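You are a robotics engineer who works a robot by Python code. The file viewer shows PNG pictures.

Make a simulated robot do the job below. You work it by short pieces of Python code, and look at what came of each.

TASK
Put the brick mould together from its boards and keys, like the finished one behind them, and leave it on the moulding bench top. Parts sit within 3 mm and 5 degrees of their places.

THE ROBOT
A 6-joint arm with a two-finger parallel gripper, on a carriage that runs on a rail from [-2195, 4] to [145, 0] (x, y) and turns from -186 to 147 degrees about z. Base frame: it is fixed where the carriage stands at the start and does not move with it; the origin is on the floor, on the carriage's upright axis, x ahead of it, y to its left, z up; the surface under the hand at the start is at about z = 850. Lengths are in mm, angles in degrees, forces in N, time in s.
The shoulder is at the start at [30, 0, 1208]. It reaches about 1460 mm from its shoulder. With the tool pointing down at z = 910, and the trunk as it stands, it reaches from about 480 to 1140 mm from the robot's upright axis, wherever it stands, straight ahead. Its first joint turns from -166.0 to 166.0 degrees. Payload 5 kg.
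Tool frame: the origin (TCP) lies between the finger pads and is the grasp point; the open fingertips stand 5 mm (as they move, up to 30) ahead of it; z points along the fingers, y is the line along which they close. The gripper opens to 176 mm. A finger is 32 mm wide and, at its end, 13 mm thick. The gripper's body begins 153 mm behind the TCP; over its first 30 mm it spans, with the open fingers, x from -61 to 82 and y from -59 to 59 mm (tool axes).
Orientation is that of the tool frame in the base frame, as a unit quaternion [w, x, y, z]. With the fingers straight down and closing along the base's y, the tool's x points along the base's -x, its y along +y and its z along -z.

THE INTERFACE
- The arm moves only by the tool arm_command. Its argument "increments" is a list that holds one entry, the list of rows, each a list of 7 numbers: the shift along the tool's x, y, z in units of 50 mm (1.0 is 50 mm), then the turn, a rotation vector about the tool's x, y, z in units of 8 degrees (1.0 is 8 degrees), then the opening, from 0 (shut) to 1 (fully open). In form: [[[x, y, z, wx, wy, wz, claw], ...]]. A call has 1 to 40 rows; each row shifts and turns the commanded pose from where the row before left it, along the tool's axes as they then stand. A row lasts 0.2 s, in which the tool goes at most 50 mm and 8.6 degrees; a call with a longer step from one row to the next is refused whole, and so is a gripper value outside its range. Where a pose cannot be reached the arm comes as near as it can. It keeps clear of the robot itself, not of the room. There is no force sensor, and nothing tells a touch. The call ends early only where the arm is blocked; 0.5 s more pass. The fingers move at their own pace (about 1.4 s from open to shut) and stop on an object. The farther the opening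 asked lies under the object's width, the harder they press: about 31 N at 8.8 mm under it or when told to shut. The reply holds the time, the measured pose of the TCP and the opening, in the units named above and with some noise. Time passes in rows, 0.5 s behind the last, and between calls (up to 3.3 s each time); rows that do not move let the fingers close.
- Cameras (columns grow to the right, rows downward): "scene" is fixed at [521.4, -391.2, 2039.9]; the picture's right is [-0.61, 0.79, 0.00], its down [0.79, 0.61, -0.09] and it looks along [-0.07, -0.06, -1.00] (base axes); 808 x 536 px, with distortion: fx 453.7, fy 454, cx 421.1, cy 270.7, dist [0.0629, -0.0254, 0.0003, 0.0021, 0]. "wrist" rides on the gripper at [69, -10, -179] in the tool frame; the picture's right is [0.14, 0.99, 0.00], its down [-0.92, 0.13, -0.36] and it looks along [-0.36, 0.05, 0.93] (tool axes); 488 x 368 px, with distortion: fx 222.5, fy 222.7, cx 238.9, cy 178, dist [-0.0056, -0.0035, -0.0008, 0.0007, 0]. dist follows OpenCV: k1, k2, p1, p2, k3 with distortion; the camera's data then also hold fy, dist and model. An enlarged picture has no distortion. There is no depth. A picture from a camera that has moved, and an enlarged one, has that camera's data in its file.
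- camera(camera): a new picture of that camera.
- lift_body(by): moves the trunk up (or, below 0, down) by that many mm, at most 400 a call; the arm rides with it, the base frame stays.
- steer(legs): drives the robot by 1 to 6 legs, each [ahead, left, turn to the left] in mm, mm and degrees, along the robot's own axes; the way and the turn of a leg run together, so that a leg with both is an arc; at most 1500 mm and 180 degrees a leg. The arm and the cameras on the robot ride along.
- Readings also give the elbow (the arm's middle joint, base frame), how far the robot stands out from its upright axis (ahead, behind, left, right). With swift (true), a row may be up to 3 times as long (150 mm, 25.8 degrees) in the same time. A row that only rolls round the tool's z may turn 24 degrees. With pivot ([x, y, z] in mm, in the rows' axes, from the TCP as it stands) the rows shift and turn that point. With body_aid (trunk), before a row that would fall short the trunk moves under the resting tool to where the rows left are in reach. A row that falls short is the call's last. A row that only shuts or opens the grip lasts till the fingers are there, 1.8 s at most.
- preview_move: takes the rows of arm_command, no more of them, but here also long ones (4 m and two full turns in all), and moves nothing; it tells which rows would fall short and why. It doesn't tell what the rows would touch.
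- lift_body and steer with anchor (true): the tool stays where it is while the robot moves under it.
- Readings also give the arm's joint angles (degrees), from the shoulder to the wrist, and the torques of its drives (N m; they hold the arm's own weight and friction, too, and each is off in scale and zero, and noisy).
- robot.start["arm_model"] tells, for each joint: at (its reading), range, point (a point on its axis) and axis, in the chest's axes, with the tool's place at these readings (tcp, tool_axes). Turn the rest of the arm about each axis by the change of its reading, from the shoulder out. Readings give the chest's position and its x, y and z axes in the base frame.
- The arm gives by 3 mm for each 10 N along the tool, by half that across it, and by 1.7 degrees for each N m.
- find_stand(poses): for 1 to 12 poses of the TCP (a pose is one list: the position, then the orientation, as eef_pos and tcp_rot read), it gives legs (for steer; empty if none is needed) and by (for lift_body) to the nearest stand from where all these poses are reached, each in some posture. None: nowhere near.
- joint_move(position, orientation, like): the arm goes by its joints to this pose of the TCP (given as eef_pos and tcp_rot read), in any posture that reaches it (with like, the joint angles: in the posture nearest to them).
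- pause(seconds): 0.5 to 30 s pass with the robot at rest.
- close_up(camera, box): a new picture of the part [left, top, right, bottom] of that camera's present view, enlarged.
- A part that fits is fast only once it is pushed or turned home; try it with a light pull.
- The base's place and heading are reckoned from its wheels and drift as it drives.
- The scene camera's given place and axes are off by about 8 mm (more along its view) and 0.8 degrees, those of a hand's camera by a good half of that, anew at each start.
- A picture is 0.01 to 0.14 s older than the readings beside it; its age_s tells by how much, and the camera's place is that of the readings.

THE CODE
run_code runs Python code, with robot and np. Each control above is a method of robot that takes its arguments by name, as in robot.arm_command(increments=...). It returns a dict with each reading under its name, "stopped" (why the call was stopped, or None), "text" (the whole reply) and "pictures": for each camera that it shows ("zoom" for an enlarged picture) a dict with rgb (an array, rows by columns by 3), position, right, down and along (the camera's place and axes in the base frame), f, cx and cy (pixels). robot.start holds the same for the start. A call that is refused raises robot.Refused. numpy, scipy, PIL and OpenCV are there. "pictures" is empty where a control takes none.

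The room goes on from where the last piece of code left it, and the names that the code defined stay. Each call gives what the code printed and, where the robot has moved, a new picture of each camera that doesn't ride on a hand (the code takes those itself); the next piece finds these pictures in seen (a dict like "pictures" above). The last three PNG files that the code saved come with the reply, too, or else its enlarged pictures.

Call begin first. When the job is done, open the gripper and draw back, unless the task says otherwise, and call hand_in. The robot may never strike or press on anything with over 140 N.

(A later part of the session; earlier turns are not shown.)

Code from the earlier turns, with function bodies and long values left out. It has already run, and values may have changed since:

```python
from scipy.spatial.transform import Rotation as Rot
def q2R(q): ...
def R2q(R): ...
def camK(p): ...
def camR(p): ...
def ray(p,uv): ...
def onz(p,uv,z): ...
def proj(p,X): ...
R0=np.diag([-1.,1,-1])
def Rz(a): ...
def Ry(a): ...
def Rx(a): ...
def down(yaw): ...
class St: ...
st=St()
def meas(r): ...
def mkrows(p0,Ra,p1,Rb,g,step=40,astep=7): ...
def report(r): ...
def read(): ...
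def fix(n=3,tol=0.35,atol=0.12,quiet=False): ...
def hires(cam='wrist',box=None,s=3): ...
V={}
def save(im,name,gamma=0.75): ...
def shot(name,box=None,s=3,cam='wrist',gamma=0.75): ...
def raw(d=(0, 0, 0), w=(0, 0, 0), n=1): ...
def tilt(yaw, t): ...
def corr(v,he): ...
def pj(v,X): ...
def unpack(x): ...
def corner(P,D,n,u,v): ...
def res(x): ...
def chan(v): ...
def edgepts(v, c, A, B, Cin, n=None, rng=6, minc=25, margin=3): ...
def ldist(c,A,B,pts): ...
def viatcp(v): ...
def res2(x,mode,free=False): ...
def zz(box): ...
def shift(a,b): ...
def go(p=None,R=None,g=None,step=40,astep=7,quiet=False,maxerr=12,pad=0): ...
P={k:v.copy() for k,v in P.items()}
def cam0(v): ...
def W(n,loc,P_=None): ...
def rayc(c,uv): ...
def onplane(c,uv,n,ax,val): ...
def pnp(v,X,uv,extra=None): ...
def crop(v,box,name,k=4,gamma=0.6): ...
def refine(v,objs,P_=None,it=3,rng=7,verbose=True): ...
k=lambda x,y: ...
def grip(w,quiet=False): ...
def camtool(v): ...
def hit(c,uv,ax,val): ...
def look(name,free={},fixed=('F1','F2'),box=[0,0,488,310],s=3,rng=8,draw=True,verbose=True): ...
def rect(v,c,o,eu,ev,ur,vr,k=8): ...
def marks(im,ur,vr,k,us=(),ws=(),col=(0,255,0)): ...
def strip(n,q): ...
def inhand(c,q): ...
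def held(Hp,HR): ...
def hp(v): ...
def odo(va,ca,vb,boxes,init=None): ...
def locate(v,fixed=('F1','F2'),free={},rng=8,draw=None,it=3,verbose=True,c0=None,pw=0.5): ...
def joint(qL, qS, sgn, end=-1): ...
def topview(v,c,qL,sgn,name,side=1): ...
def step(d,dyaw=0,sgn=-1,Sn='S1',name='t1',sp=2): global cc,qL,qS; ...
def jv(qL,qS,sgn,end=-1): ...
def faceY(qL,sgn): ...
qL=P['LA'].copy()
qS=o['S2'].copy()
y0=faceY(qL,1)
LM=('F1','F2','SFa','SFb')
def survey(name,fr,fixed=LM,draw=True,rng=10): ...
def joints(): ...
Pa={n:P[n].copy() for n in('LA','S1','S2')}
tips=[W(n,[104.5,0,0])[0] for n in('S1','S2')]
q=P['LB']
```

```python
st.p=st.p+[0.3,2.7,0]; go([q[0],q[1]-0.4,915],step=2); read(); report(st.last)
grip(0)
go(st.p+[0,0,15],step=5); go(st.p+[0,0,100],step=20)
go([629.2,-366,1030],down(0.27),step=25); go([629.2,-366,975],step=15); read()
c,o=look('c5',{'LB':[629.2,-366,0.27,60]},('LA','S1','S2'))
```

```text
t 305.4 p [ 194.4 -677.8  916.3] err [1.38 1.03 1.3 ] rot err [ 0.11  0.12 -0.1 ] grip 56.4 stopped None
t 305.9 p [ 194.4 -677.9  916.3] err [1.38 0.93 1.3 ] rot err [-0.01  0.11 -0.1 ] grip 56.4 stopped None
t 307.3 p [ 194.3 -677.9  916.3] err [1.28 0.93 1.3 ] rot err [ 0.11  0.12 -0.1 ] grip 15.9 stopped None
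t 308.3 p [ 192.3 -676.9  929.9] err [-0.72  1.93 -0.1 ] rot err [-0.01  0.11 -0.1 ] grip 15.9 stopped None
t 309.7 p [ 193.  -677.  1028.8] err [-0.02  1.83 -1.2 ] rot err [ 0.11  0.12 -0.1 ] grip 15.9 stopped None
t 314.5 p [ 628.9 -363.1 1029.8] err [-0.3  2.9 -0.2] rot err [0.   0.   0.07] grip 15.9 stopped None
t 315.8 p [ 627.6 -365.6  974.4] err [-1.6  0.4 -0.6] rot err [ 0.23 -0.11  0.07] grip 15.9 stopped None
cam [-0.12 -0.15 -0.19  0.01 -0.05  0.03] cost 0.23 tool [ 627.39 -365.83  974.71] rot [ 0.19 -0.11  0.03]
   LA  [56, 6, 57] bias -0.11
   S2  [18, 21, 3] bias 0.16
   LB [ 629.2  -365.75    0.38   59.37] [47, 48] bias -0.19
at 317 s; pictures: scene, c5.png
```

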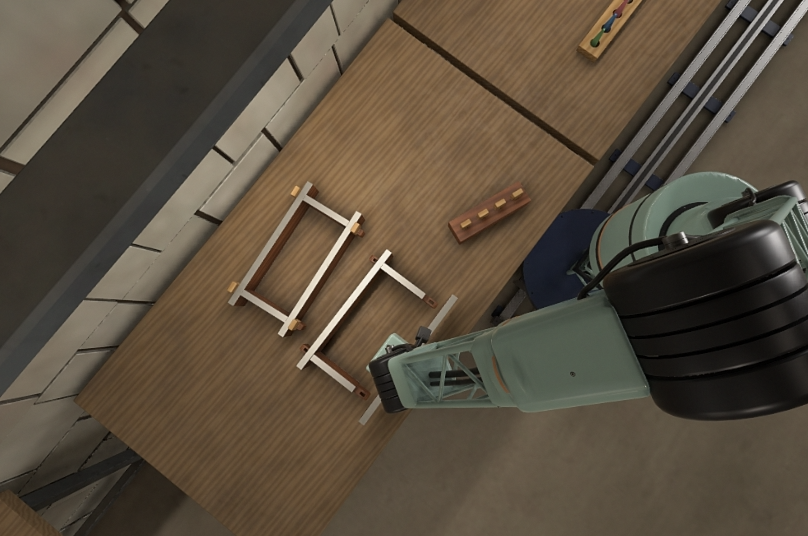

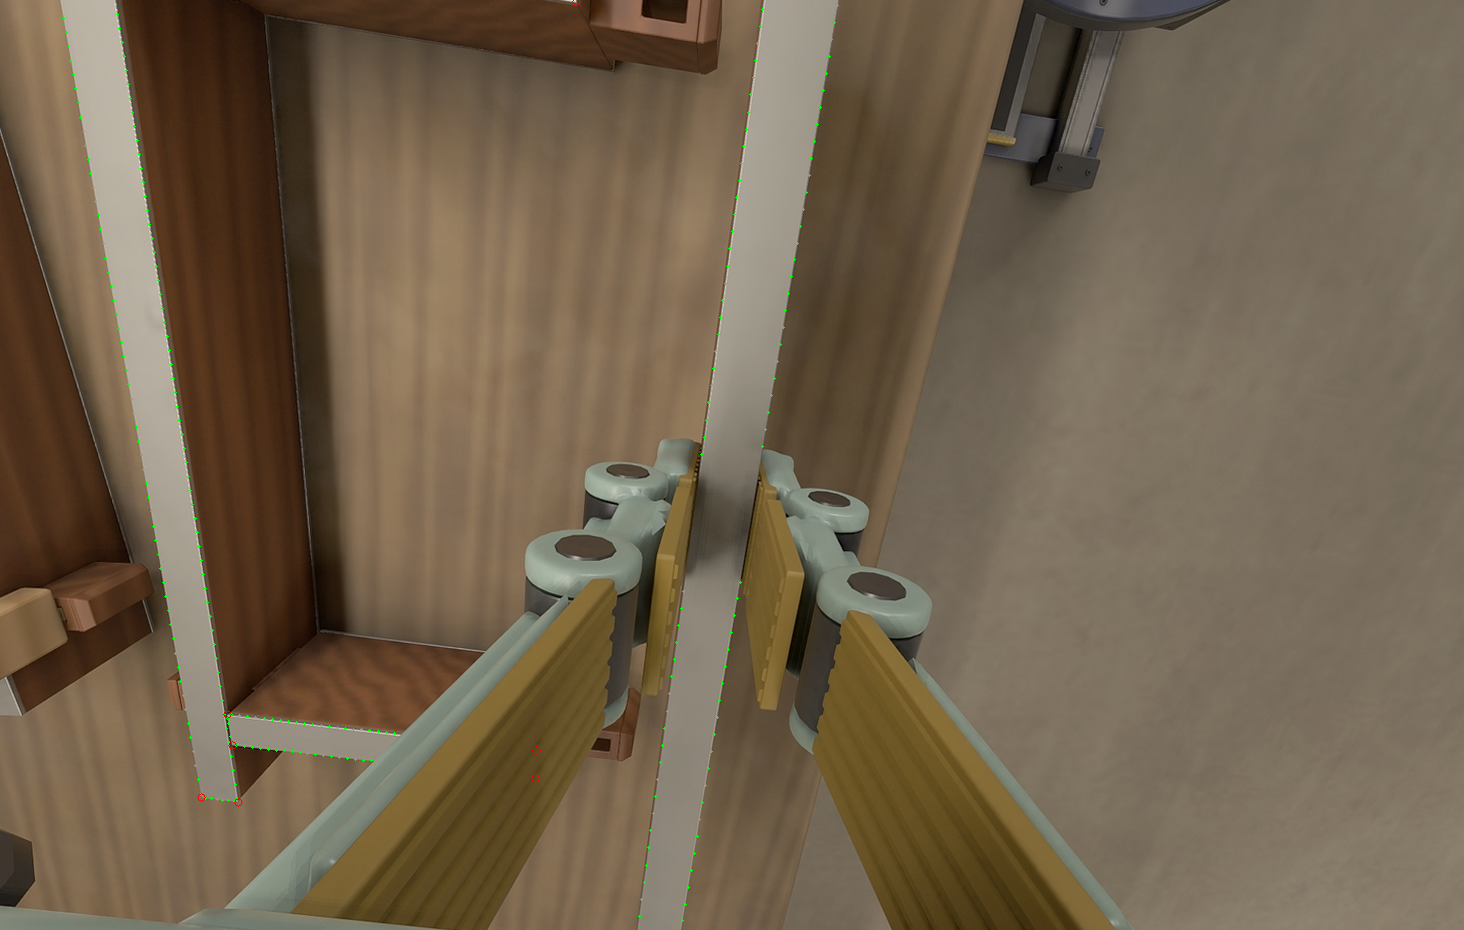

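```python
go([629.5,-367,925],step=10); go([629.5,-367,914],step=2.5); read(); report(st.last)
grip(22); grip(56); go(st.p+[0,0,50],step=10); go([600,-420,1090],step=25); grip(176)
P['LB']=np.array([629.2,-366,0.3]); c=survey('c6',['LA','S1','S2','LB']); joints()
```

```text
t 318.5 p [ 629.5 -366.8  924.5] err [ 0.   0.2 -0.5] rot err [ 0.23 -0.23  0.07] grip 15.9 stopped None
t 319.7 p [ 628.5 -366.6  916. ] err [-1.   0.4  2. ] rot err [ 0.23 -0.11  0.07] grip 15.9 stopped None
t 320.2 p [ 628.4 -366.8  916. ] err [-1.1  0.2  2. ] rot err [ 0.23 -0.11  0.07] grip 15.9 stopped None
t 321.4 p [ 628.3 -367.1  912.6] err [-1.2 -0.1 -1.4] rot err [ 0.23 -0.11  0.07] grip 21.5 stopped None
t 322.6 p [ 628.3 -367.1  912.7] err [-1.2 -0.1 -1.3] rot err [ 0.23 -0.11  0.07] grip 55.6 stopped None
t 324.1 p [ 630.7 -368.1  964.5] err [ 1.2 -1.1  0.5] rot err [ 0.23 -0.23  0.07] grip 55.6 stopped None
t 325.7 p [ 598.2 -420.3 1088.8] err [-1.8 -0.3 -1.2] rot err [ 0.12 -0.34  0.07] grip 55.6 stopped None
t 327.5 p [ 598.  -420.5 1088.9] err [-2.  -0.5 -1.1] rot err [ 0.12 -0.23  0.07] grip 176.2 stopped None
cam [ 0.44  0.22 -0.47  0.07 -0.05  0.08] cost 0.5 tool [ 597.77 -420.27 1089.33] rot [ 0.09 -0.16 -0.02]
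   F1  [45, 6, 46] bias 0.05
   F2  [4] bias 0.09
   SFa  [18] bias 0.17
   LA [ 631.07 -563.74    0.03] [80, 6, 76, 6] bias -0.12
   S1 [ 489.87 -490.66   90.51] [35, 6, 36, 6] bias -0.24
   S2 [ 770.41 -490.32   90.34] [26, 6, 26] bias 0.27
   LB [ 626.45 -367.79    0.25] [80, 6, 80, 6] bias 0.1
LA S1 side 0.12  tip-to-face -39.35  angle 0.49
LA S2 side -0.46  tip-to-face -39.14  angle 0.31
LB S1 side 2.80  tip-to-face 9.77  angle 0.26
LB S2 side 2.86  tip-to-face 10.66  angle 0.09
at 328 s; pictures: scene, c6.png
```

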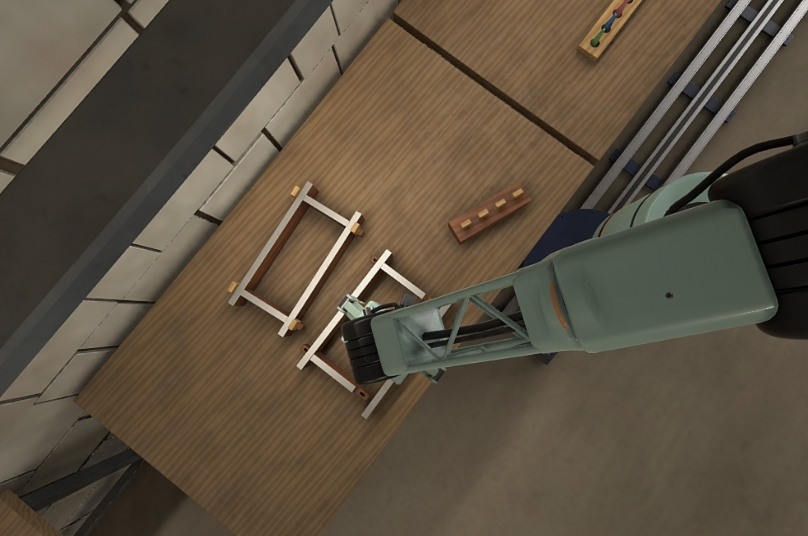

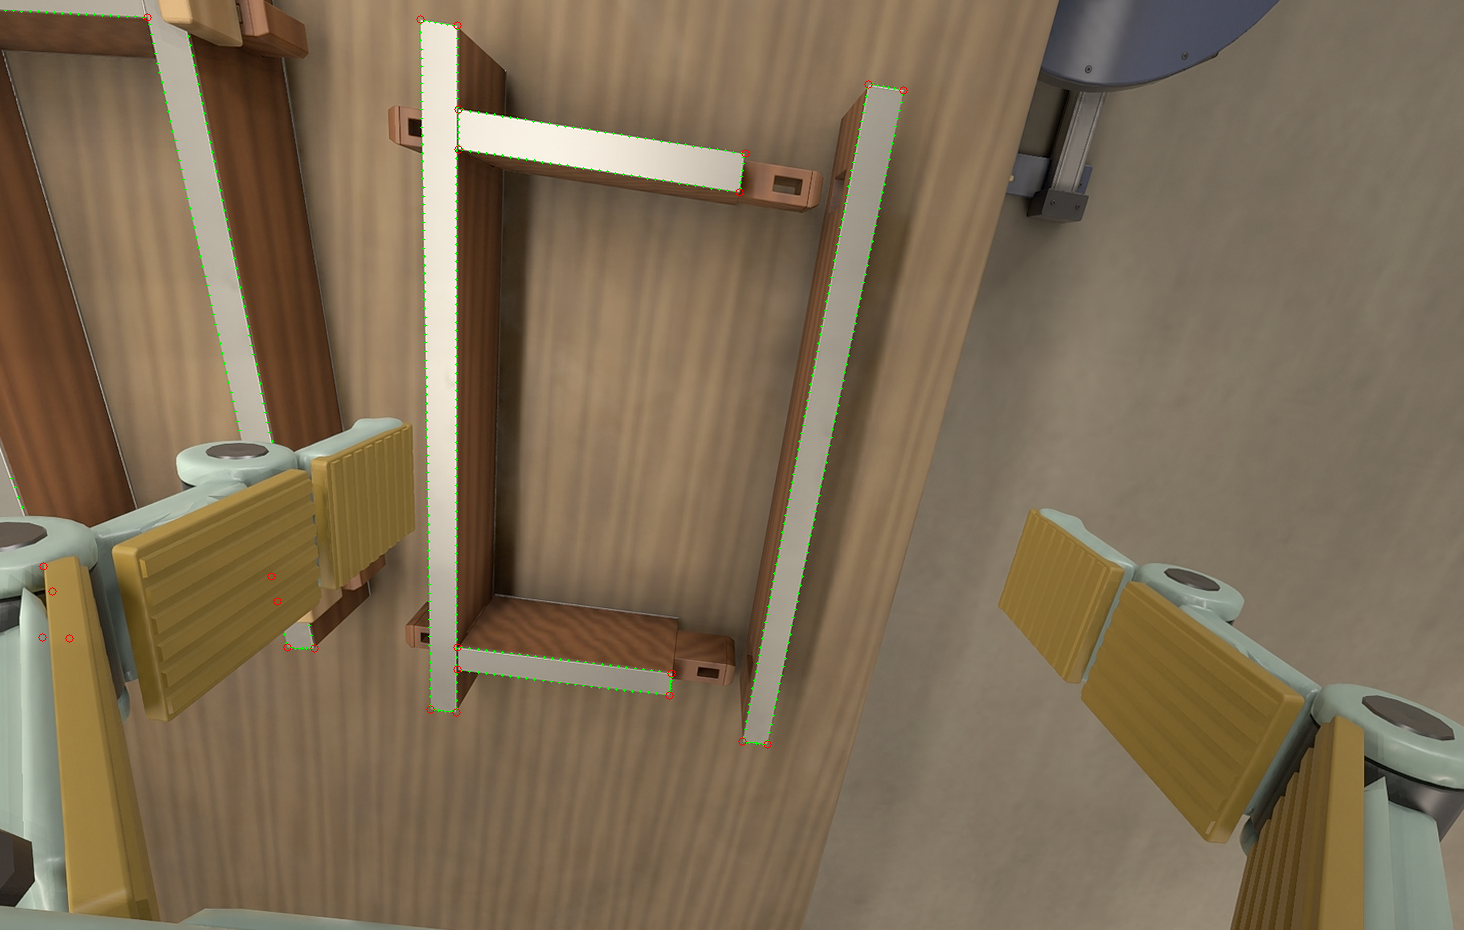

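```python
grip(50); q=P['LB']; gp=np.r_[q[:2],0]-70*Rz(q[2])[:,0]+[0,-0.4,0]
go(gp+[0,0,990],down(q[2]),step=20); go(gp+[0,0,925],step=10); go(gp+[0,0,915],step=2.5)
c,o=look('d1',{'LB':P['LB']},('LA','S1','S2'),draw=False); print(joint(o['LB'],P['S1'],-1,1),'|',joint(o['LB'],P['S2'],1,1))
e=c['toolp']-gp
if abs(e[1])>0.8: go(st.p-[0,e[1],0],step=2)
grip(0)
c,o=look('d2',{'LB':P['LB']},('LA','S1','S2')); print(joint(o['LB'],P['S1'],-1,1),'|',joint(o['LB'],P['S2'],1,1))
_=topview(V['d2'],c,o['LB'],-1,'t1',side=-1)
Hp,HR=inhand(c,o['LB']); print(Hp,np.degrees(Rot.from_matrix(R0.T@HR).as_rotvec()))
```

```text
t 329.9 p [ 598.  -420.5 1088.9] err [-2.  -0.5 -1.1] rot err [ 0.12 -0.23  0.07] grip 49.5 stopped None
t 331.8 p [ 557.2 -369.2  990.2] err [ 0.75 -0.7   0.2 ] rot err [ 0.   -0.34  0.09] grip 49.5 stopped None
t 333.7 p [ 556.1 -370.2  925.9] err [-0.35 -1.7   0.9 ] rot err [ 0.12 -0.23  0.09] grip 49.5 stopped None
t 334.8 p [ 555.6 -367.7  915.7] err [-0.85  0.8   0.7 ] rot err [ 0.12 -0.23  0.09] grip 49.5 stopped None
cam [-0.45 -0.69  0.08  0.01  0.01  0.1 ] cost 0.91 tool [ 555.13 -368.19  915.56] rot [ 0.16 -0.21  0.01]
   LA  [20, 37] bias 0.25
   S1  [64, 9, 65] bias -0.27
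   LB [ 626.43 -367.28    0.27] [67, 67, 9] bias -0.02
side 2.81  tip-to-face 10.24  angle 0.25 | side 2.87  tip-to-face 11.20  angle 0.07
t 336.8 p [ 555.7 -367.7  915.8] err [-0.75  0.8   0.8 ] rot err [ 0.12 -0.23  0.09] grip 15.9 stopped None
cam [-0.4  -0.45 -0.08  0.06  0.01  0.04] cost 0.79 tool [ 555.13 -368.14  915.65] rot [ 0.13 -0.28  0.06]
   LA  [21, 37] bias 0.24
   S1  [64, 9, 65] bias -0.26
   LB [ 626.46 -367.73    0.37] [59, 61, 9] bias -0.04
side 2.76  tip-to-face 9.54  angle 0.14 | side 2.82  tip-to-face 11.03  angle -0.04
[-71.36   0.04  -6.2 ] [-0.13  0.28  0.06]
at 337 s; pictures: scene, d2.png, t1.png
```

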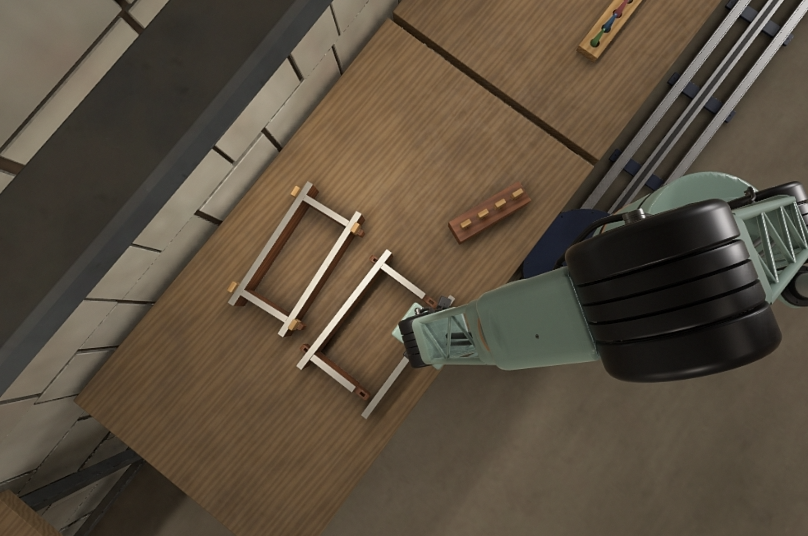

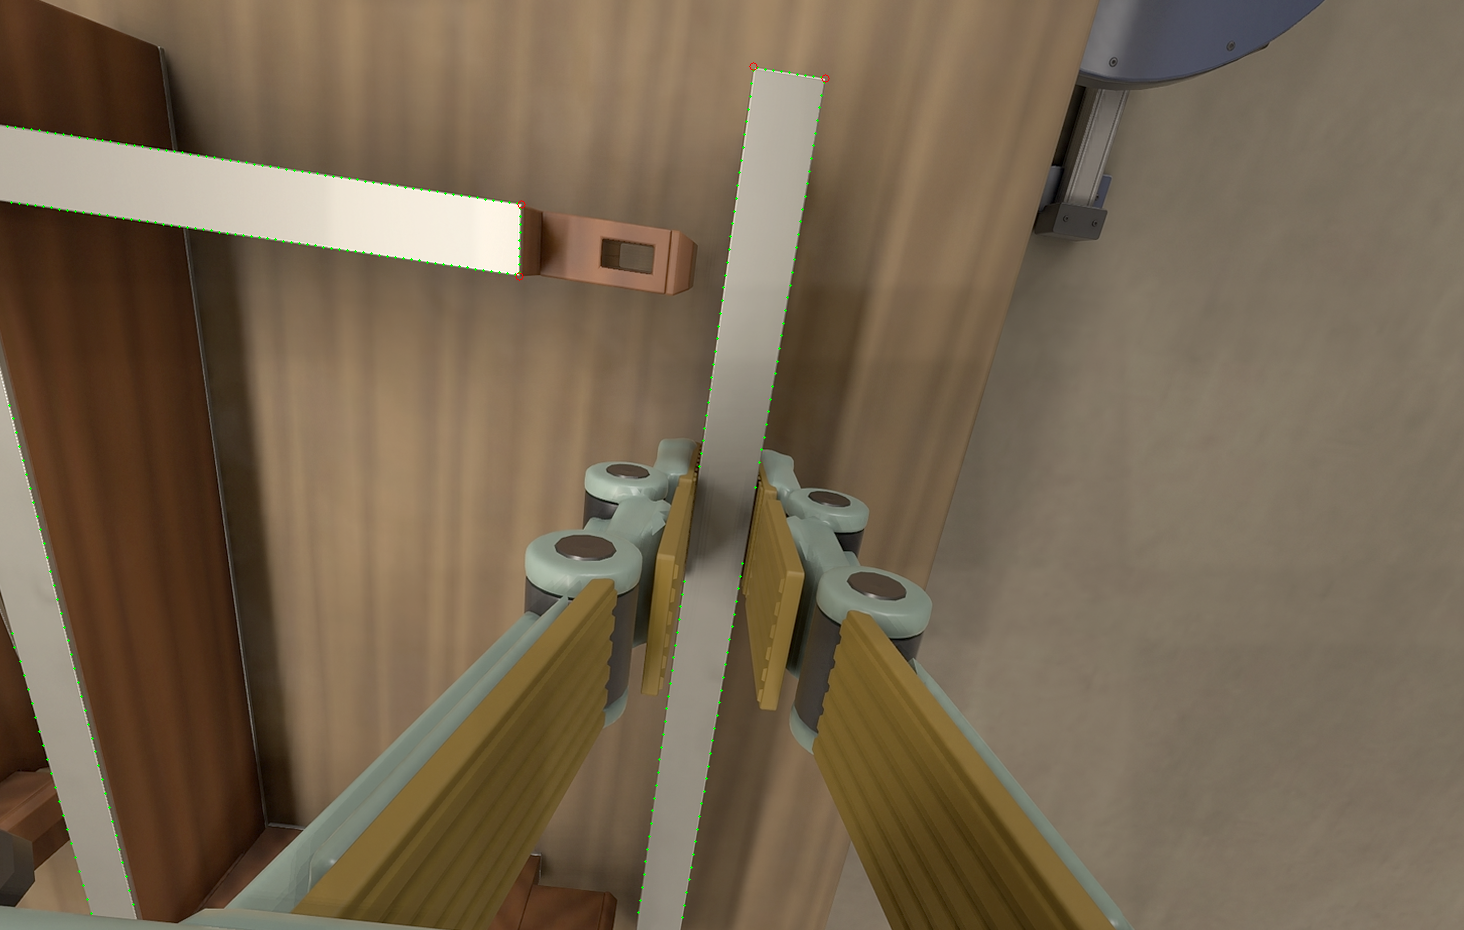

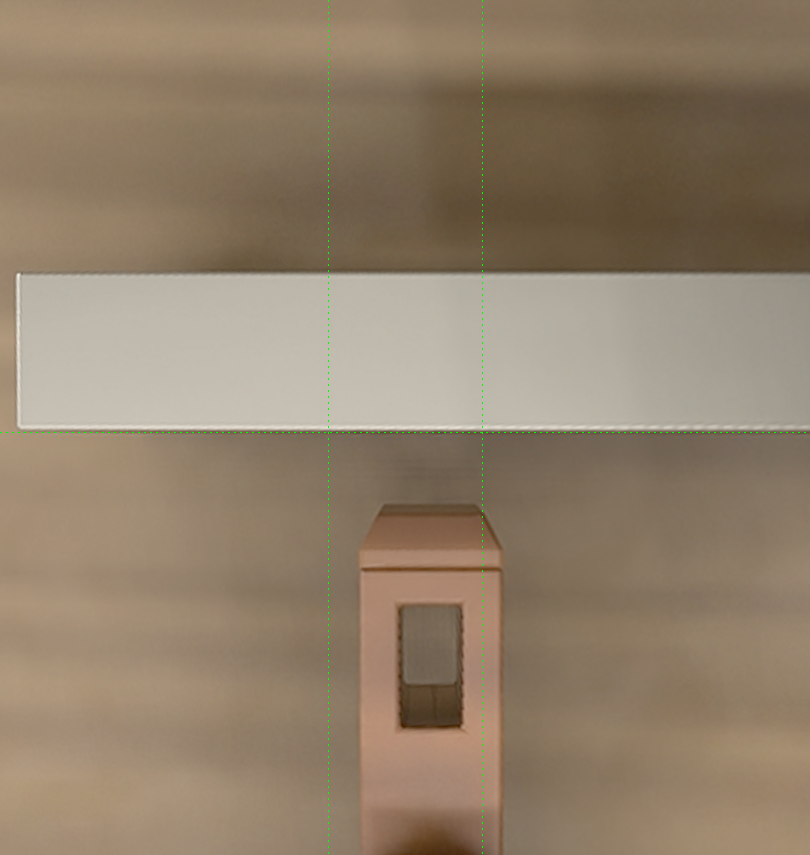

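```python
ref=V['d2']; cref=c; BX=[(290,320,560,560),(240,20,640,140),(280,560,400,700),(900,20,1020,250)]
qB=o['LB'].copy(); qS=P['S1'].copy(); qA=P['LA'].copy()
def stepB(d,dyaw=0,name='t1',sp=2):
    global qB,qS,qA,cc
    go(st.p+d,Rz(dyaw)@st.R,step=sp,quiet=True); read(); v=hires('wrist',[0,0,488,310],3); V['cur']=v
    c0=odo(ref,cref,v,BX); o_=c0['toolp']+c0['toolR']@Hp; q0=np.array([o_[0],o_[1],held(Hp,HR)[2]])
    cc,o=locate(v,(),{'LB':q0,'S1':qS,'LA':qA},c0=c0,pw=2,verbose=False,rng=12); qB,qS,qA=o['LB'],o['S1'],o['LA']
    print('cmd',st.p,'tool',c0['toolp'],np.degrees(Rot.from_matrix(c0['toolR']@st.R.T).as_rotvec()),round(c0['rms'],2),'S1',qS,'LA',qA[1:],'LB',qB,'|',joint(qB,qS,-1,1),'| S2 gap %.1f'%jv(qB,P['S2'],1,1)[1])
    return topview(v,cc,qB,-1,name,side=-1)
_=stepB([2.7,-2,-0.8])
for d in[3,2.5]:
    sd,gap=jv(qB,qS,-1,1); _=stepB([0.7*sd,-d,0])
```

```text
cmd [ 559.15 -370.5   914.2 ] tool [ 557.39 -369.72  915.72] [ 0.15 -0.03  0.13] 0.4 S1 [ 489.71 -490.51   90.55] LA [-563.81    0.04] LB [ 628.58 -369.02    0.46] | side 0.40  tip-to-face 7.88  angle 0.09 | S2 gap 9.9
cmd [ 559.43 -373.5   914.2 ] tool [ 558.61 -373.07  915.83] [ 0.25 -0.07  0.21] 0.64 S1 [ 489.79 -490.63   90.58] LA [-563.88   -0.02] LB [ 629.76 -372.25    0.55] | side -0.75  tip-to-face 4.54  angle 0.03 | S2 gap 6.9
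cmd [ 558.9 -376.   914.2] tool [ 558.07 -374.93  915.87] [ 0.25 -0.16  0.2 ] 0.76 S1 [ 489.93 -490.57   90.62] LA [-563.97   -0.06] LB [ 629.2  -374.25    0.5 ] | side -0.10  tip-to-face 2.60  angle 0.12 | S2 gap 4.8
at 341 s; pictures: scene, t1.png
```

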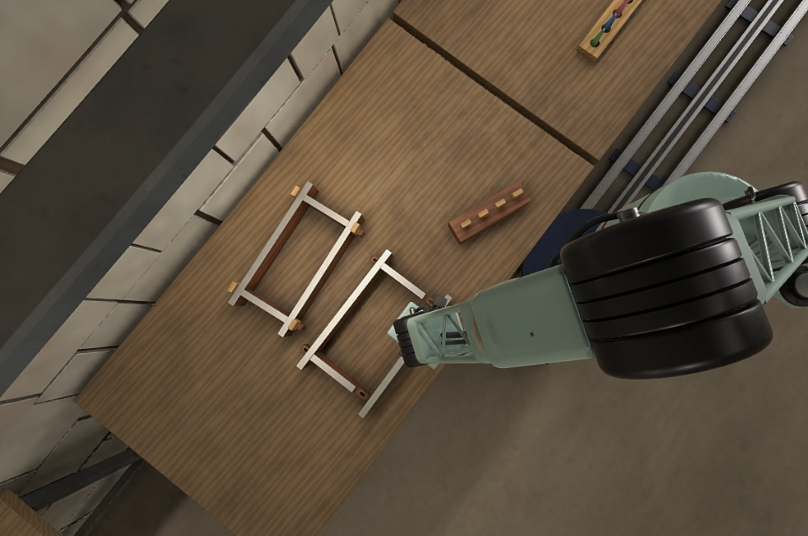

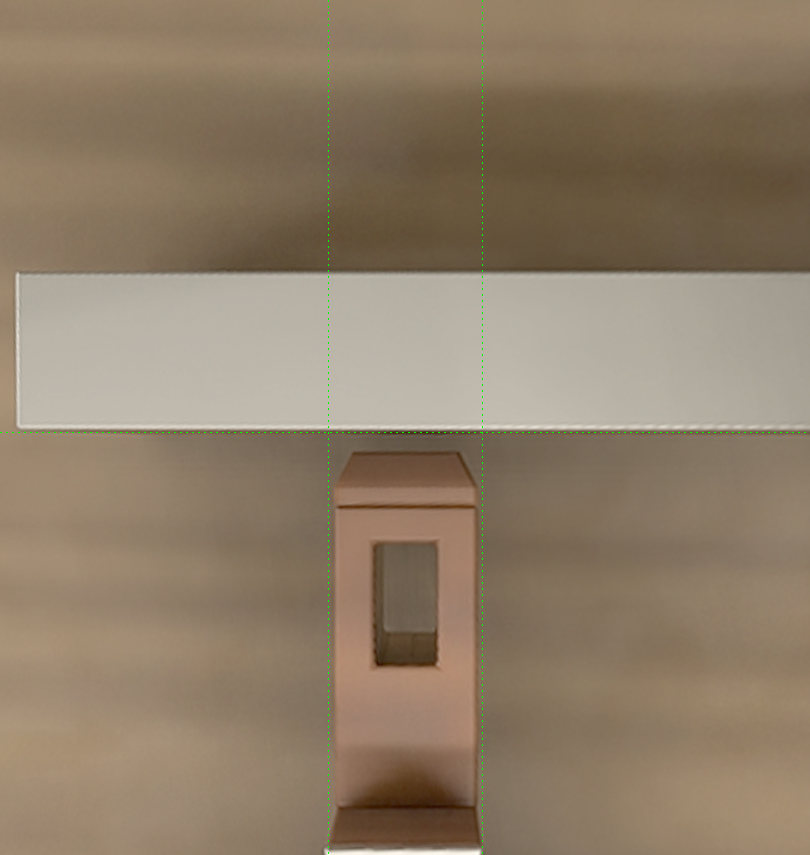

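```python
BX=[(280,320,440,540),(240,20,560,140),(440,320,540,430)]
for d in[2.5,2.5,2.5,2.5,3,3]:
    sd,gap=jv(qB,qS,-1,1); _=stepB([0.4*sd,-d,0])
    if abs(qS[1]+490.6)>1.5 or abs(qA[2])>0.4: print('frame moved'); break
z=robot.close_up(camera='scene',box=[285,330,420,430])['pictures']['zoom']; save(z,'z')
```

```text
cmd [ 558.86 -378.5   914.2 ] tool [ 558.5  -376.46  915.23] [0.29 0.22 0.04] 0.18 S1 [ 490.26 -490.45   90.43] LA [-563.4     0.17] LB [ 629.65 -376.03    0.37] | side 0.16  tip-to-face 1.02  angle 0.06 | S2 gap 2.7
cmd [ 558.92 -381.    914.2 ] tool [ 557.67 -379.47  916.23] [0.78 0.14 0.09] 0.18 S1 [ 490.15 -490.9    90.46] LA [-563.63    0.12] LB [ 628.63 -379.03    0.46] | side 1.03  tip-to-face -1.73  angle 0.00 | S2 gap -0.1
cmd [ 559.34 -383.5   914.2 ] tool [ 557.98 -383.29  915.38] [0.26 0.3  0.07] 0.22 S1 [ 490.23 -490.44   90.63] LA [-563.06    0.2 ] LB [ 629.11 -383.16    0.4 ] | side 0.37  tip-to-face -6.19  angle 0.23 | S2 gap -4.4
cmd [ 559.49 -386.    914.2 ] tool [ 557.78 -384.22  916.11] [0.57 0.16 0.15] 0.22 S1 [ 489.89 -490.84   90.71] LA [-563.71    0.08] LB [ 628.69 -384.01    0.51] | side 0.29  tip-to-face -6.91  angle 0.20 | S2 gap -4.9
cmd [ 559.6 -389.   914.2] tool [ 558.29 -388.43  915.2 ] [0.38 0.05 0.18] 0.2 S1 [ 489.93 -490.66   90.52] LA [-563.56    0.05] LB [ 629.39 -388.2     0.55] | side 0.03  tip-to-face -11.38  angle -0.03 | S2 gap -9.0
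cmd [ 559.61 -392.    914.2 ] tool [ 559.29 -391.35  914.2 ] [0.23 0.53 0.05] 0.22 S1 [ 490.81 -490.19   90.31] LA [-562.42    0.34] LB [ 630.57 -391.34    0.39] | side 0.12  tip-to-face -14.60  angle -0.08 | S2 gap -12.6
at 348 s; pictures: scene, t1.png, z.png
```

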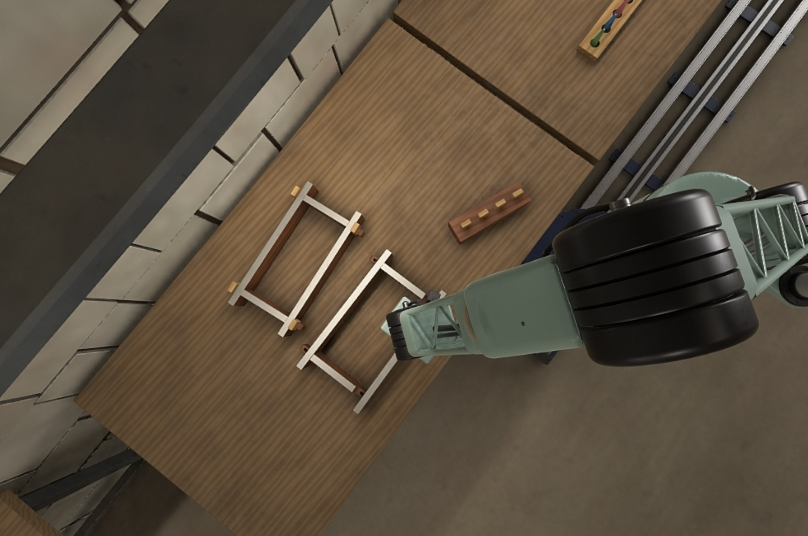

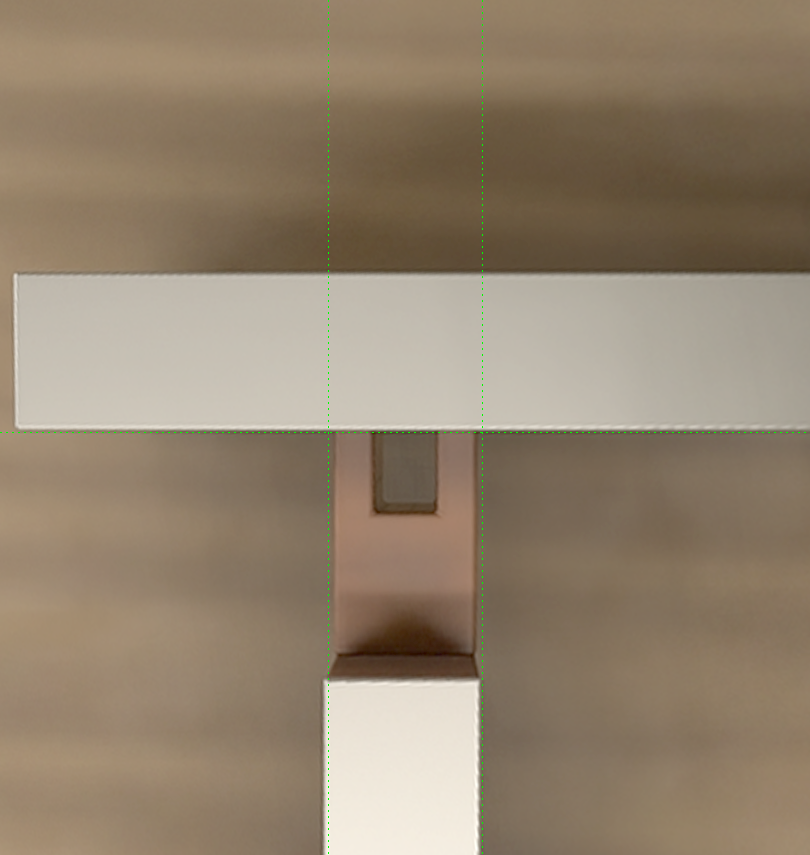

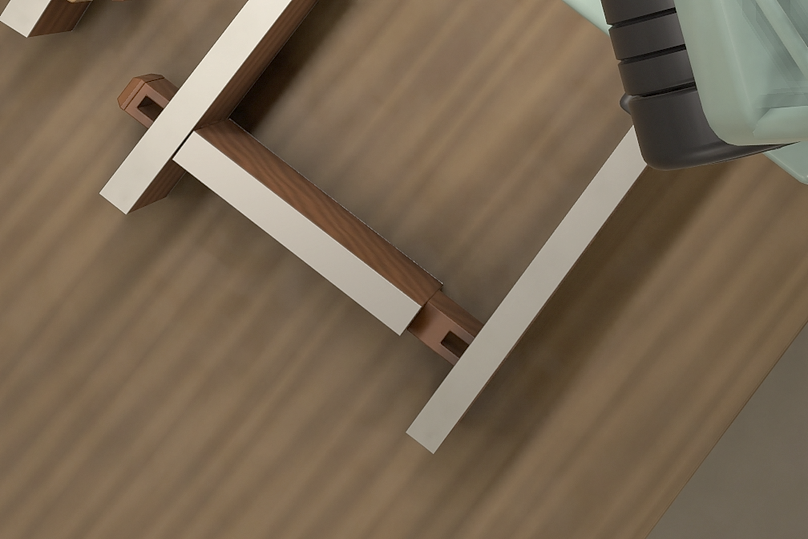

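```python
def stepB(d,dyaw=0,name='t1',sp=2):
    global qB,qS,qA,cc
    go(st.p+d,Rz(dyaw)@st.R,step=sp,quiet=True); read(); v=hires('wrist',[0,0,488,310],3); V['cur']=v
    cc,o=locate(v,(),{'LB':held(Hp,HR)[:3],'S1':qS,'LA':qA},pw=1,verbose=False,rng=12); qB,qS,qA=o['LB'],o['S1'],o['LA']
    print('cmd',st.p,'tool',cc['toolp'],'S1',qS,'LA',qA[1:],'LB',qB,'|',joint(qB,qS,-1,1))
    return topview(v,cc,qB,-1,name,side=-1)
for i in range(9):
    sd,gap=jv(qB,qS,-1,1); rem=gap+39.75
    if rem<0.5: break
    _=stepB([0.35*(sd-0.1),-min(4,max(1.1,rem+0.2)),0])
    if abs(qS[1]+490.6)>3: print('frame moved'); break
z=robot.close_up(camera='scene',box=[285,330,420,430])['pictures']['zoom']; save(z,'z')
```

```text
cmd [ 559.62 -396.    914.2 ] tool [ 559.33 -394.85  914.95] S1 [ 491.18 -490.77   90.63] LA [-563.34    0.18] LB [ 630.47 -394.45    0.68] | side 0.06  tip-to-face -17.84  angle -0.05
cmd [ 559.61 -400.    914.2 ] tool [ 558.48 -399.55  915.09] S1 [ 489.9  -492.05   90.47] LA [-564.71    0.14] LB [ 629.58 -399.17    0.68] | side 0.01  tip-to-face -21.28  angle -0.21
cmd [ 559.58 -404.    914.2 ] tool [ 559.47 -403.49  914.74] S1 [ 491.15 -490.73   90.28] LA [-563.61    0.05] LB [ 630.59 -403.06    0.52] | side 0.61  tip-to-face -26.09  angle -0.24
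cmd [ 559.75 -408.    914.2 ] tool [ 560.54 -406.4   914.25] S1 [ 491.49 -489.64   90.21] LA [-562.14    0.2 ] LB [ 631.69 -405.73    0.66] | side 0.07  tip-to-face -30.21  angle -0.45
cmd [ 559.74 -412.    914.2 ] tool [ 560.09 -410.38  914.24] S1 [ 491.5  -490.33   90.11] LA [-563.14    0.07] LB [ 631.28 -409.75    0.53] | side 0.65  tip-to-face -33.21  angle -0.42
cmd [ 559.94 -416.    914.2 ] tool [ 559.84 -415.84  914.18] S1 [ 490.61 -491.2    90.03] LA [-564.08    0.03] LB [ 630.99 -415.34    0.44] | side 0.19  tip-to-face -37.72  angle -0.41
cmd [ 559.97 -418.23  914.2 ] tool [ 560.17 -416.91  914.38] S1 [ 490.86 -490.31   90.03] LA [-563.15    0.02] LB [ 631.29 -416.43    0.4 ] | side 0.13  tip-to-face -39.61  angle -0.38
at 357 s; pictures: scene, t1.png, z.png
```

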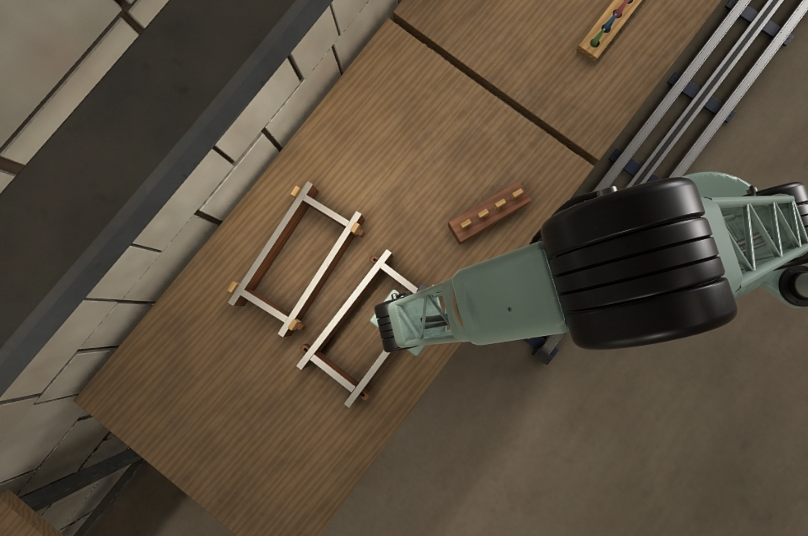

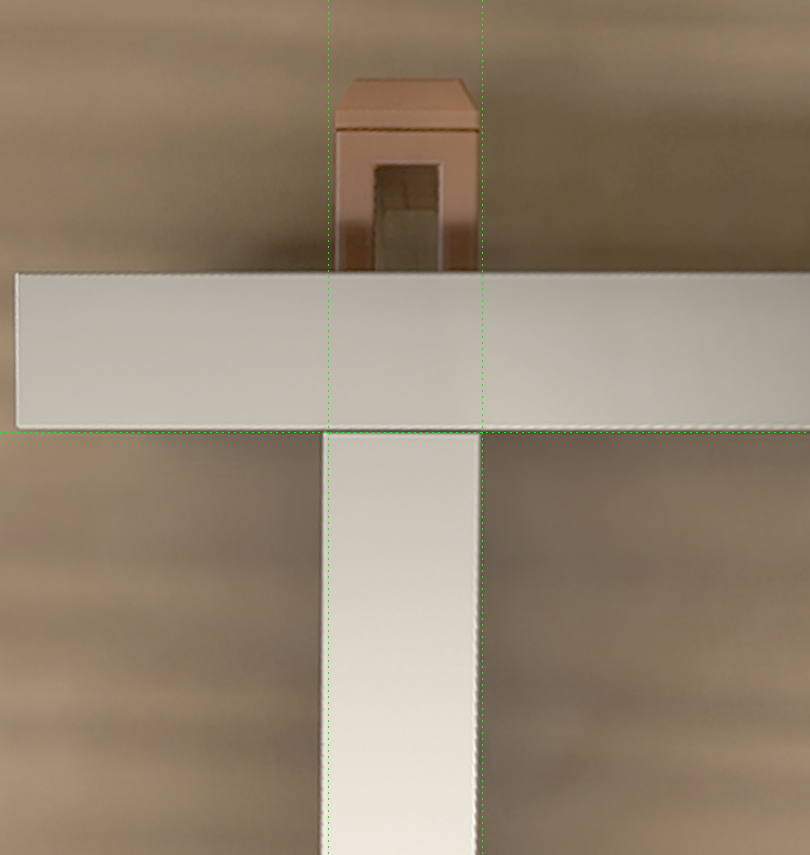

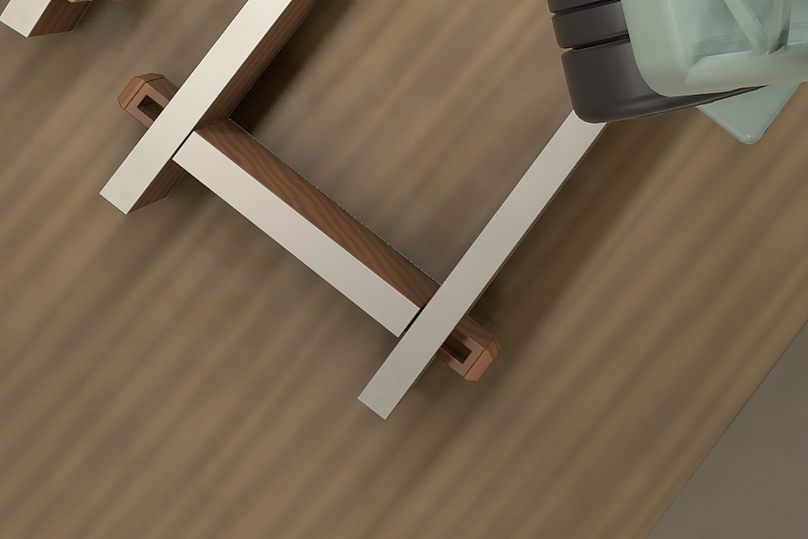

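```python
go(st.p+[0,0,0.8],quiet=True); grip(22); grip(50); go(st.p+[0,0,50],step=10); go([640,-490,1080],step=25); grip(176)
P['LB']=qB.copy(); c=survey('e1',['LA','S1','S2','LB']); joints()
def centre(x):
    ya=P['LA'][1]+(x-P['LA'][0])*np.tan(np.radians(P['LA'][2])); yb=P['LB'][1]+(x-P['LB'][0])*np.tan(np.radians(P['LB'][2])); return (ya+yb)/2, yb-ya
print(centre(490),centre(770))
yc=centre(738)[0]; yaw=(P['LA'][2]+P['LB'][2])/2
go([738,yc,990],down(yaw),step=20); go([738,yc,940],step=8)
c,o=look('e2',{},('LA','LB','S2','F1'))
```

```text
t 359.3 p [ 560.7 -417.   914.3] err [ 0.73  1.23 -0.7 ] rot err [0.23 0.   0.09] grip 21.6 stopped None
t 360.6 p [ 560.7 -417.   914.4] err [ 0.73  1.23 -0.6 ] rot err [0.23 0.   0.09] grip 49.5 stopped None
t 362.1 p [ 561.1 -416.7  966.5] err [1.13 1.53 1.5 ] rot err [0.23 0.   0.09] grip 49.5 stopped None
t 364.0 p [ 639.9 -488.9 1078.8] err [-0.1  1.1 -1.2] rot err [0.34 0.12 0.09] grip 49.5 stopped None
t 365.8 p [ 639.6 -488.5 1078.8] err [-0.4  1.5 -1.2] rot err [0.34 0.12 0.09] grip 176.1 stopped None
cam [-0.05 -0.3  -0.01  0.04 -0.01  0.02] cost 0.51 tool [ 639.2  -488.65 1078.64] rot [0.33 0.16 0.07]
   F1  [45, 6, 42] bias -0.05
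   F2  [26, 34] bias 0.21
   LA [ 631.28 -563.81    0.02] [71, 6, 67] bias -0.2
   S1 [ 490.51 -490.66   90.06] [37, 38] bias 0.01
   S2 [ 770.85 -490.63   90.01] [27, 6, 28] bias 0.34
   LB [ 631.17 -417.12    0.37] [74, 6, 78] bias 0.1
LA S1 side -0.28  tip-to-face -39.30  angle 0.04
LA S2 side -0.82  tip-to-face -39.36  angle -0.01
LB S1 side -0.16  tip-to-face -39.87  angle -0.32
LB S2 side -0.55  tip-to-face -38.09  angle -0.36
(np.float64(-490.9471939472189), np.float64(145.82293111501644)) (np.float64(-489.9961468951474), np.float64(147.546590235311))
t 368.2 p [ 737.4 -487.8  991.4] err [-0.6  2.3  1.4] rot err [0.46 0.46 0.15] grip 176.1 stopped None
t 370.0 p [ 739.8 -490.6  941.3] err [ 1.8 -0.5  1.3] rot err [0.34 0.12 0.15] grip 176.1 stopped None
cam [-0.42 -0.82  0.2   0.03 -0.02  0.05] cost 2.4 tool [ 739.   -491.3   940.58] rot [0.34 0.14 0.09]
   LA  [24, 6, 27] bias -0.55
   LB  [26, 6, 26] bias -0.09
   S2  [48, 6, 49, 6] bias 0.13
   F1  [18, 16] bias -0.11
at 370 s; pictures: scene, e1.png, e2.png
```

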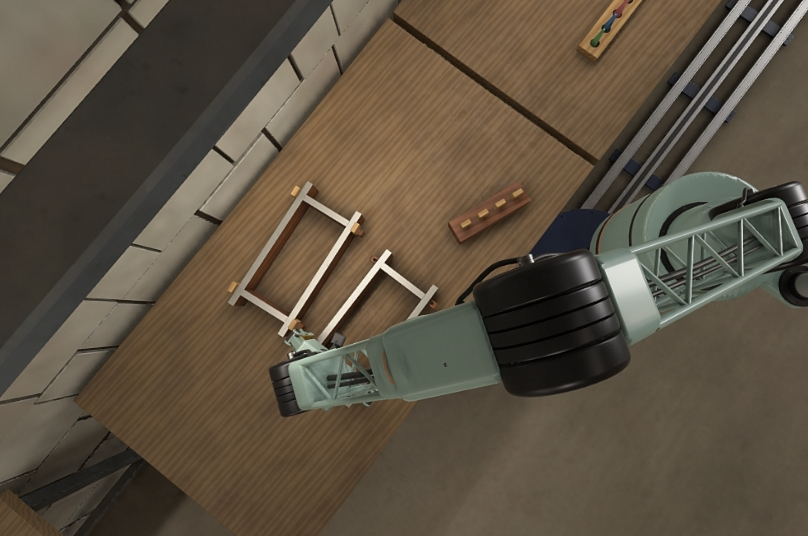

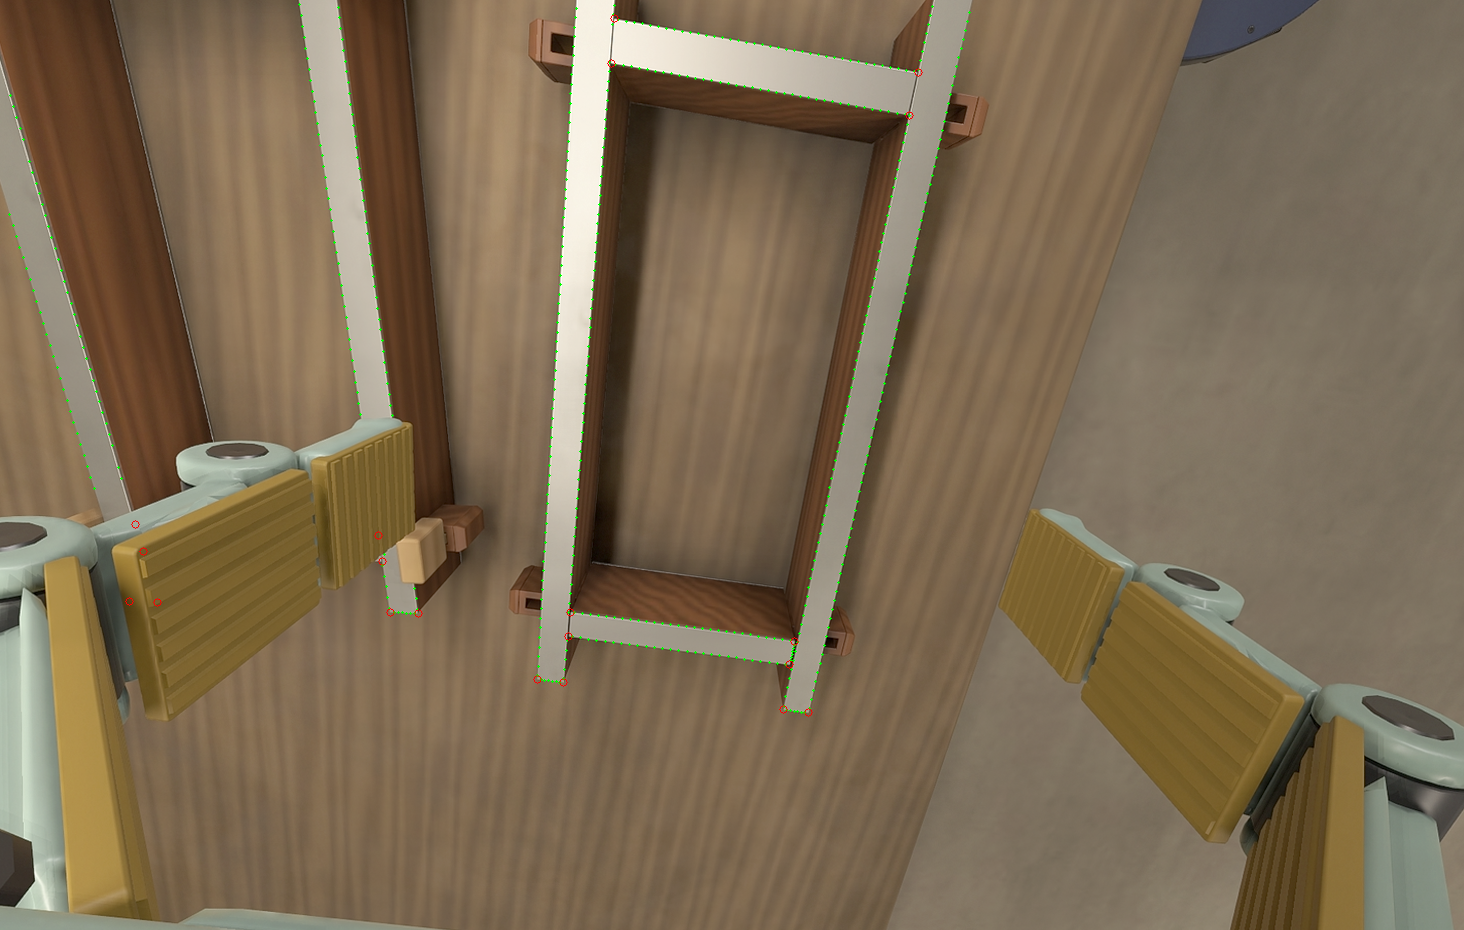

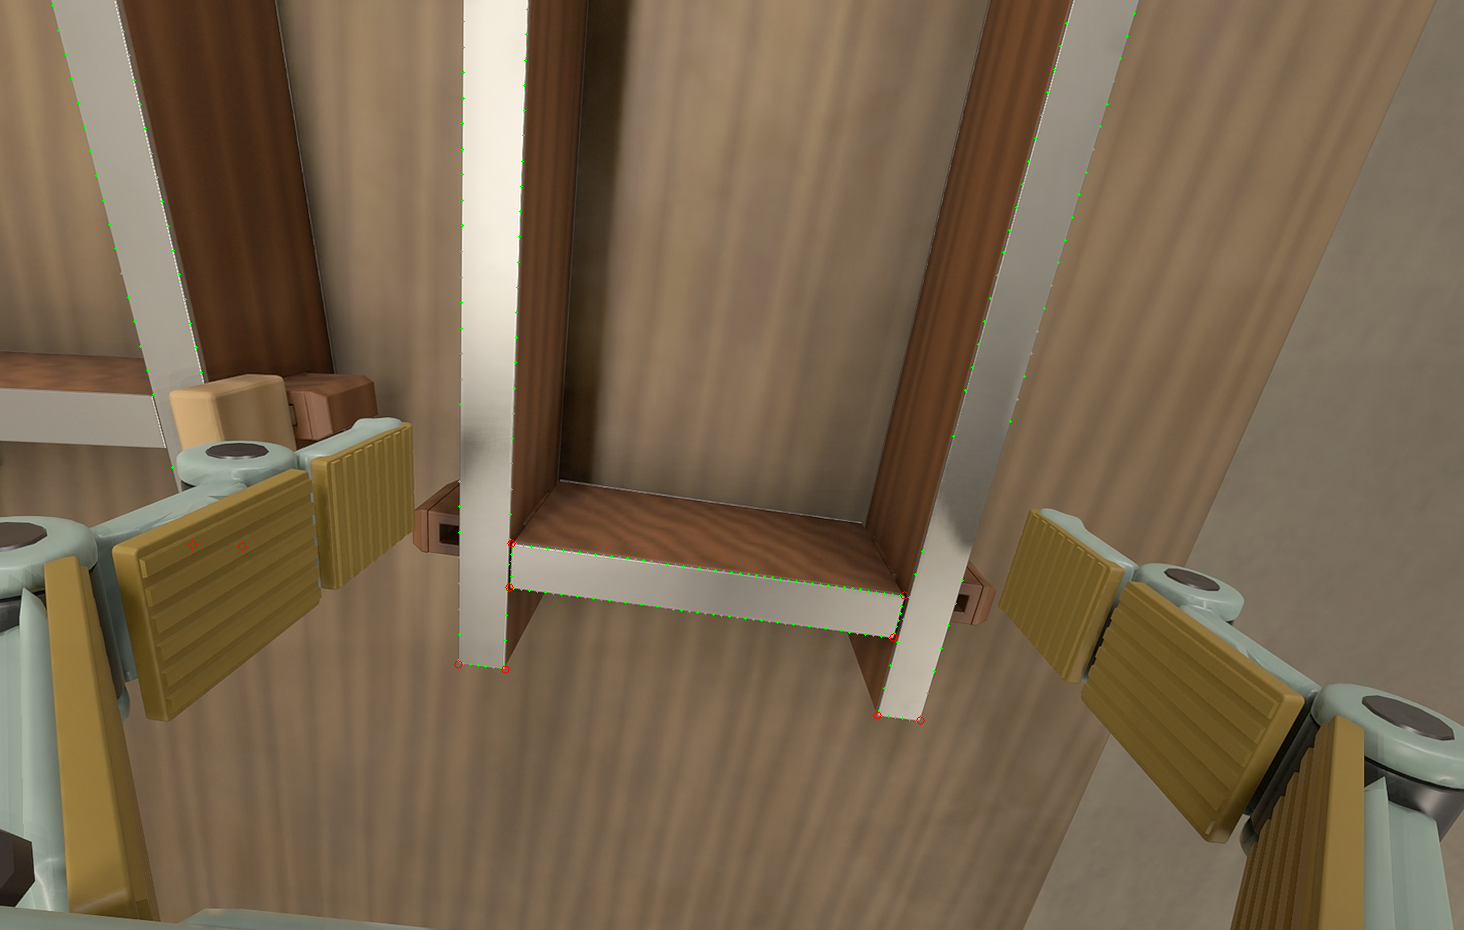

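```python
go([736.5,yc+0.7,915],step=5); go([736.5,yc+0.7,897],step=4)
c,o=look('e3',{},('LA','LB','S2','F1'),draw=False)
e=c['toolp'][1]-yc
if abs(e)>0.8: go(st.p-[0,e,0],step=2)
grip(167); grip(160); grip(154)
read(); shot('e4',[60,60,440,310],s=3.5)
```

```text
t 372.0 p [ 736.  -489.5  916. ] err [-0.5 -0.1  1. ] rot err [0.34 0.12 0.15] grip 176.1 stopped None
t 373.5 p [ 737.3 -487.6  896.5] err [ 0.8  1.8 -0.5] rot err [0.34 0.12 0.15] grip 176.1 stopped None
cam [-0.28 -1.48  0.14 -0.01 -0.12  0.05] cost 2.94 tool [ 736.22 -488.56  895.84] rot [0.25 0.09 0.06]
   LA  [39, 7, 45] bias -0.59
   LB  [36, 6, 35] bias -0.33
   S2  [59, 6, 61, 6] bias 0.11
   F1  [9] bias -1.04
t 374.6 p [ 735.7 -489.2  898.1] err [-0.8   1.75  1.1 ] rot err [0.34 0.12 0.15] grip 176.1 stopped None
t 375.6 p [ 736.8 -490.3  895.6] err [ 0.3   0.65 -1.4 ] rot err [0.34 0.12 0.15] grip 166.7 stopped None
t 376.7 p [ 736.8 -490.4  895.8] err [ 0.3   0.55 -1.2 ] rot err [0.34 0.   0.03] grip 162.4 stopped None
t 382.5 p [ 736.6 -488.7  895.1] err [ 0.1   2.25 -1.9 ] rot err [-0.    0.11 -0.08] grip 161.5 stopped None
at 384 s; pictures: scene, e4.png
```

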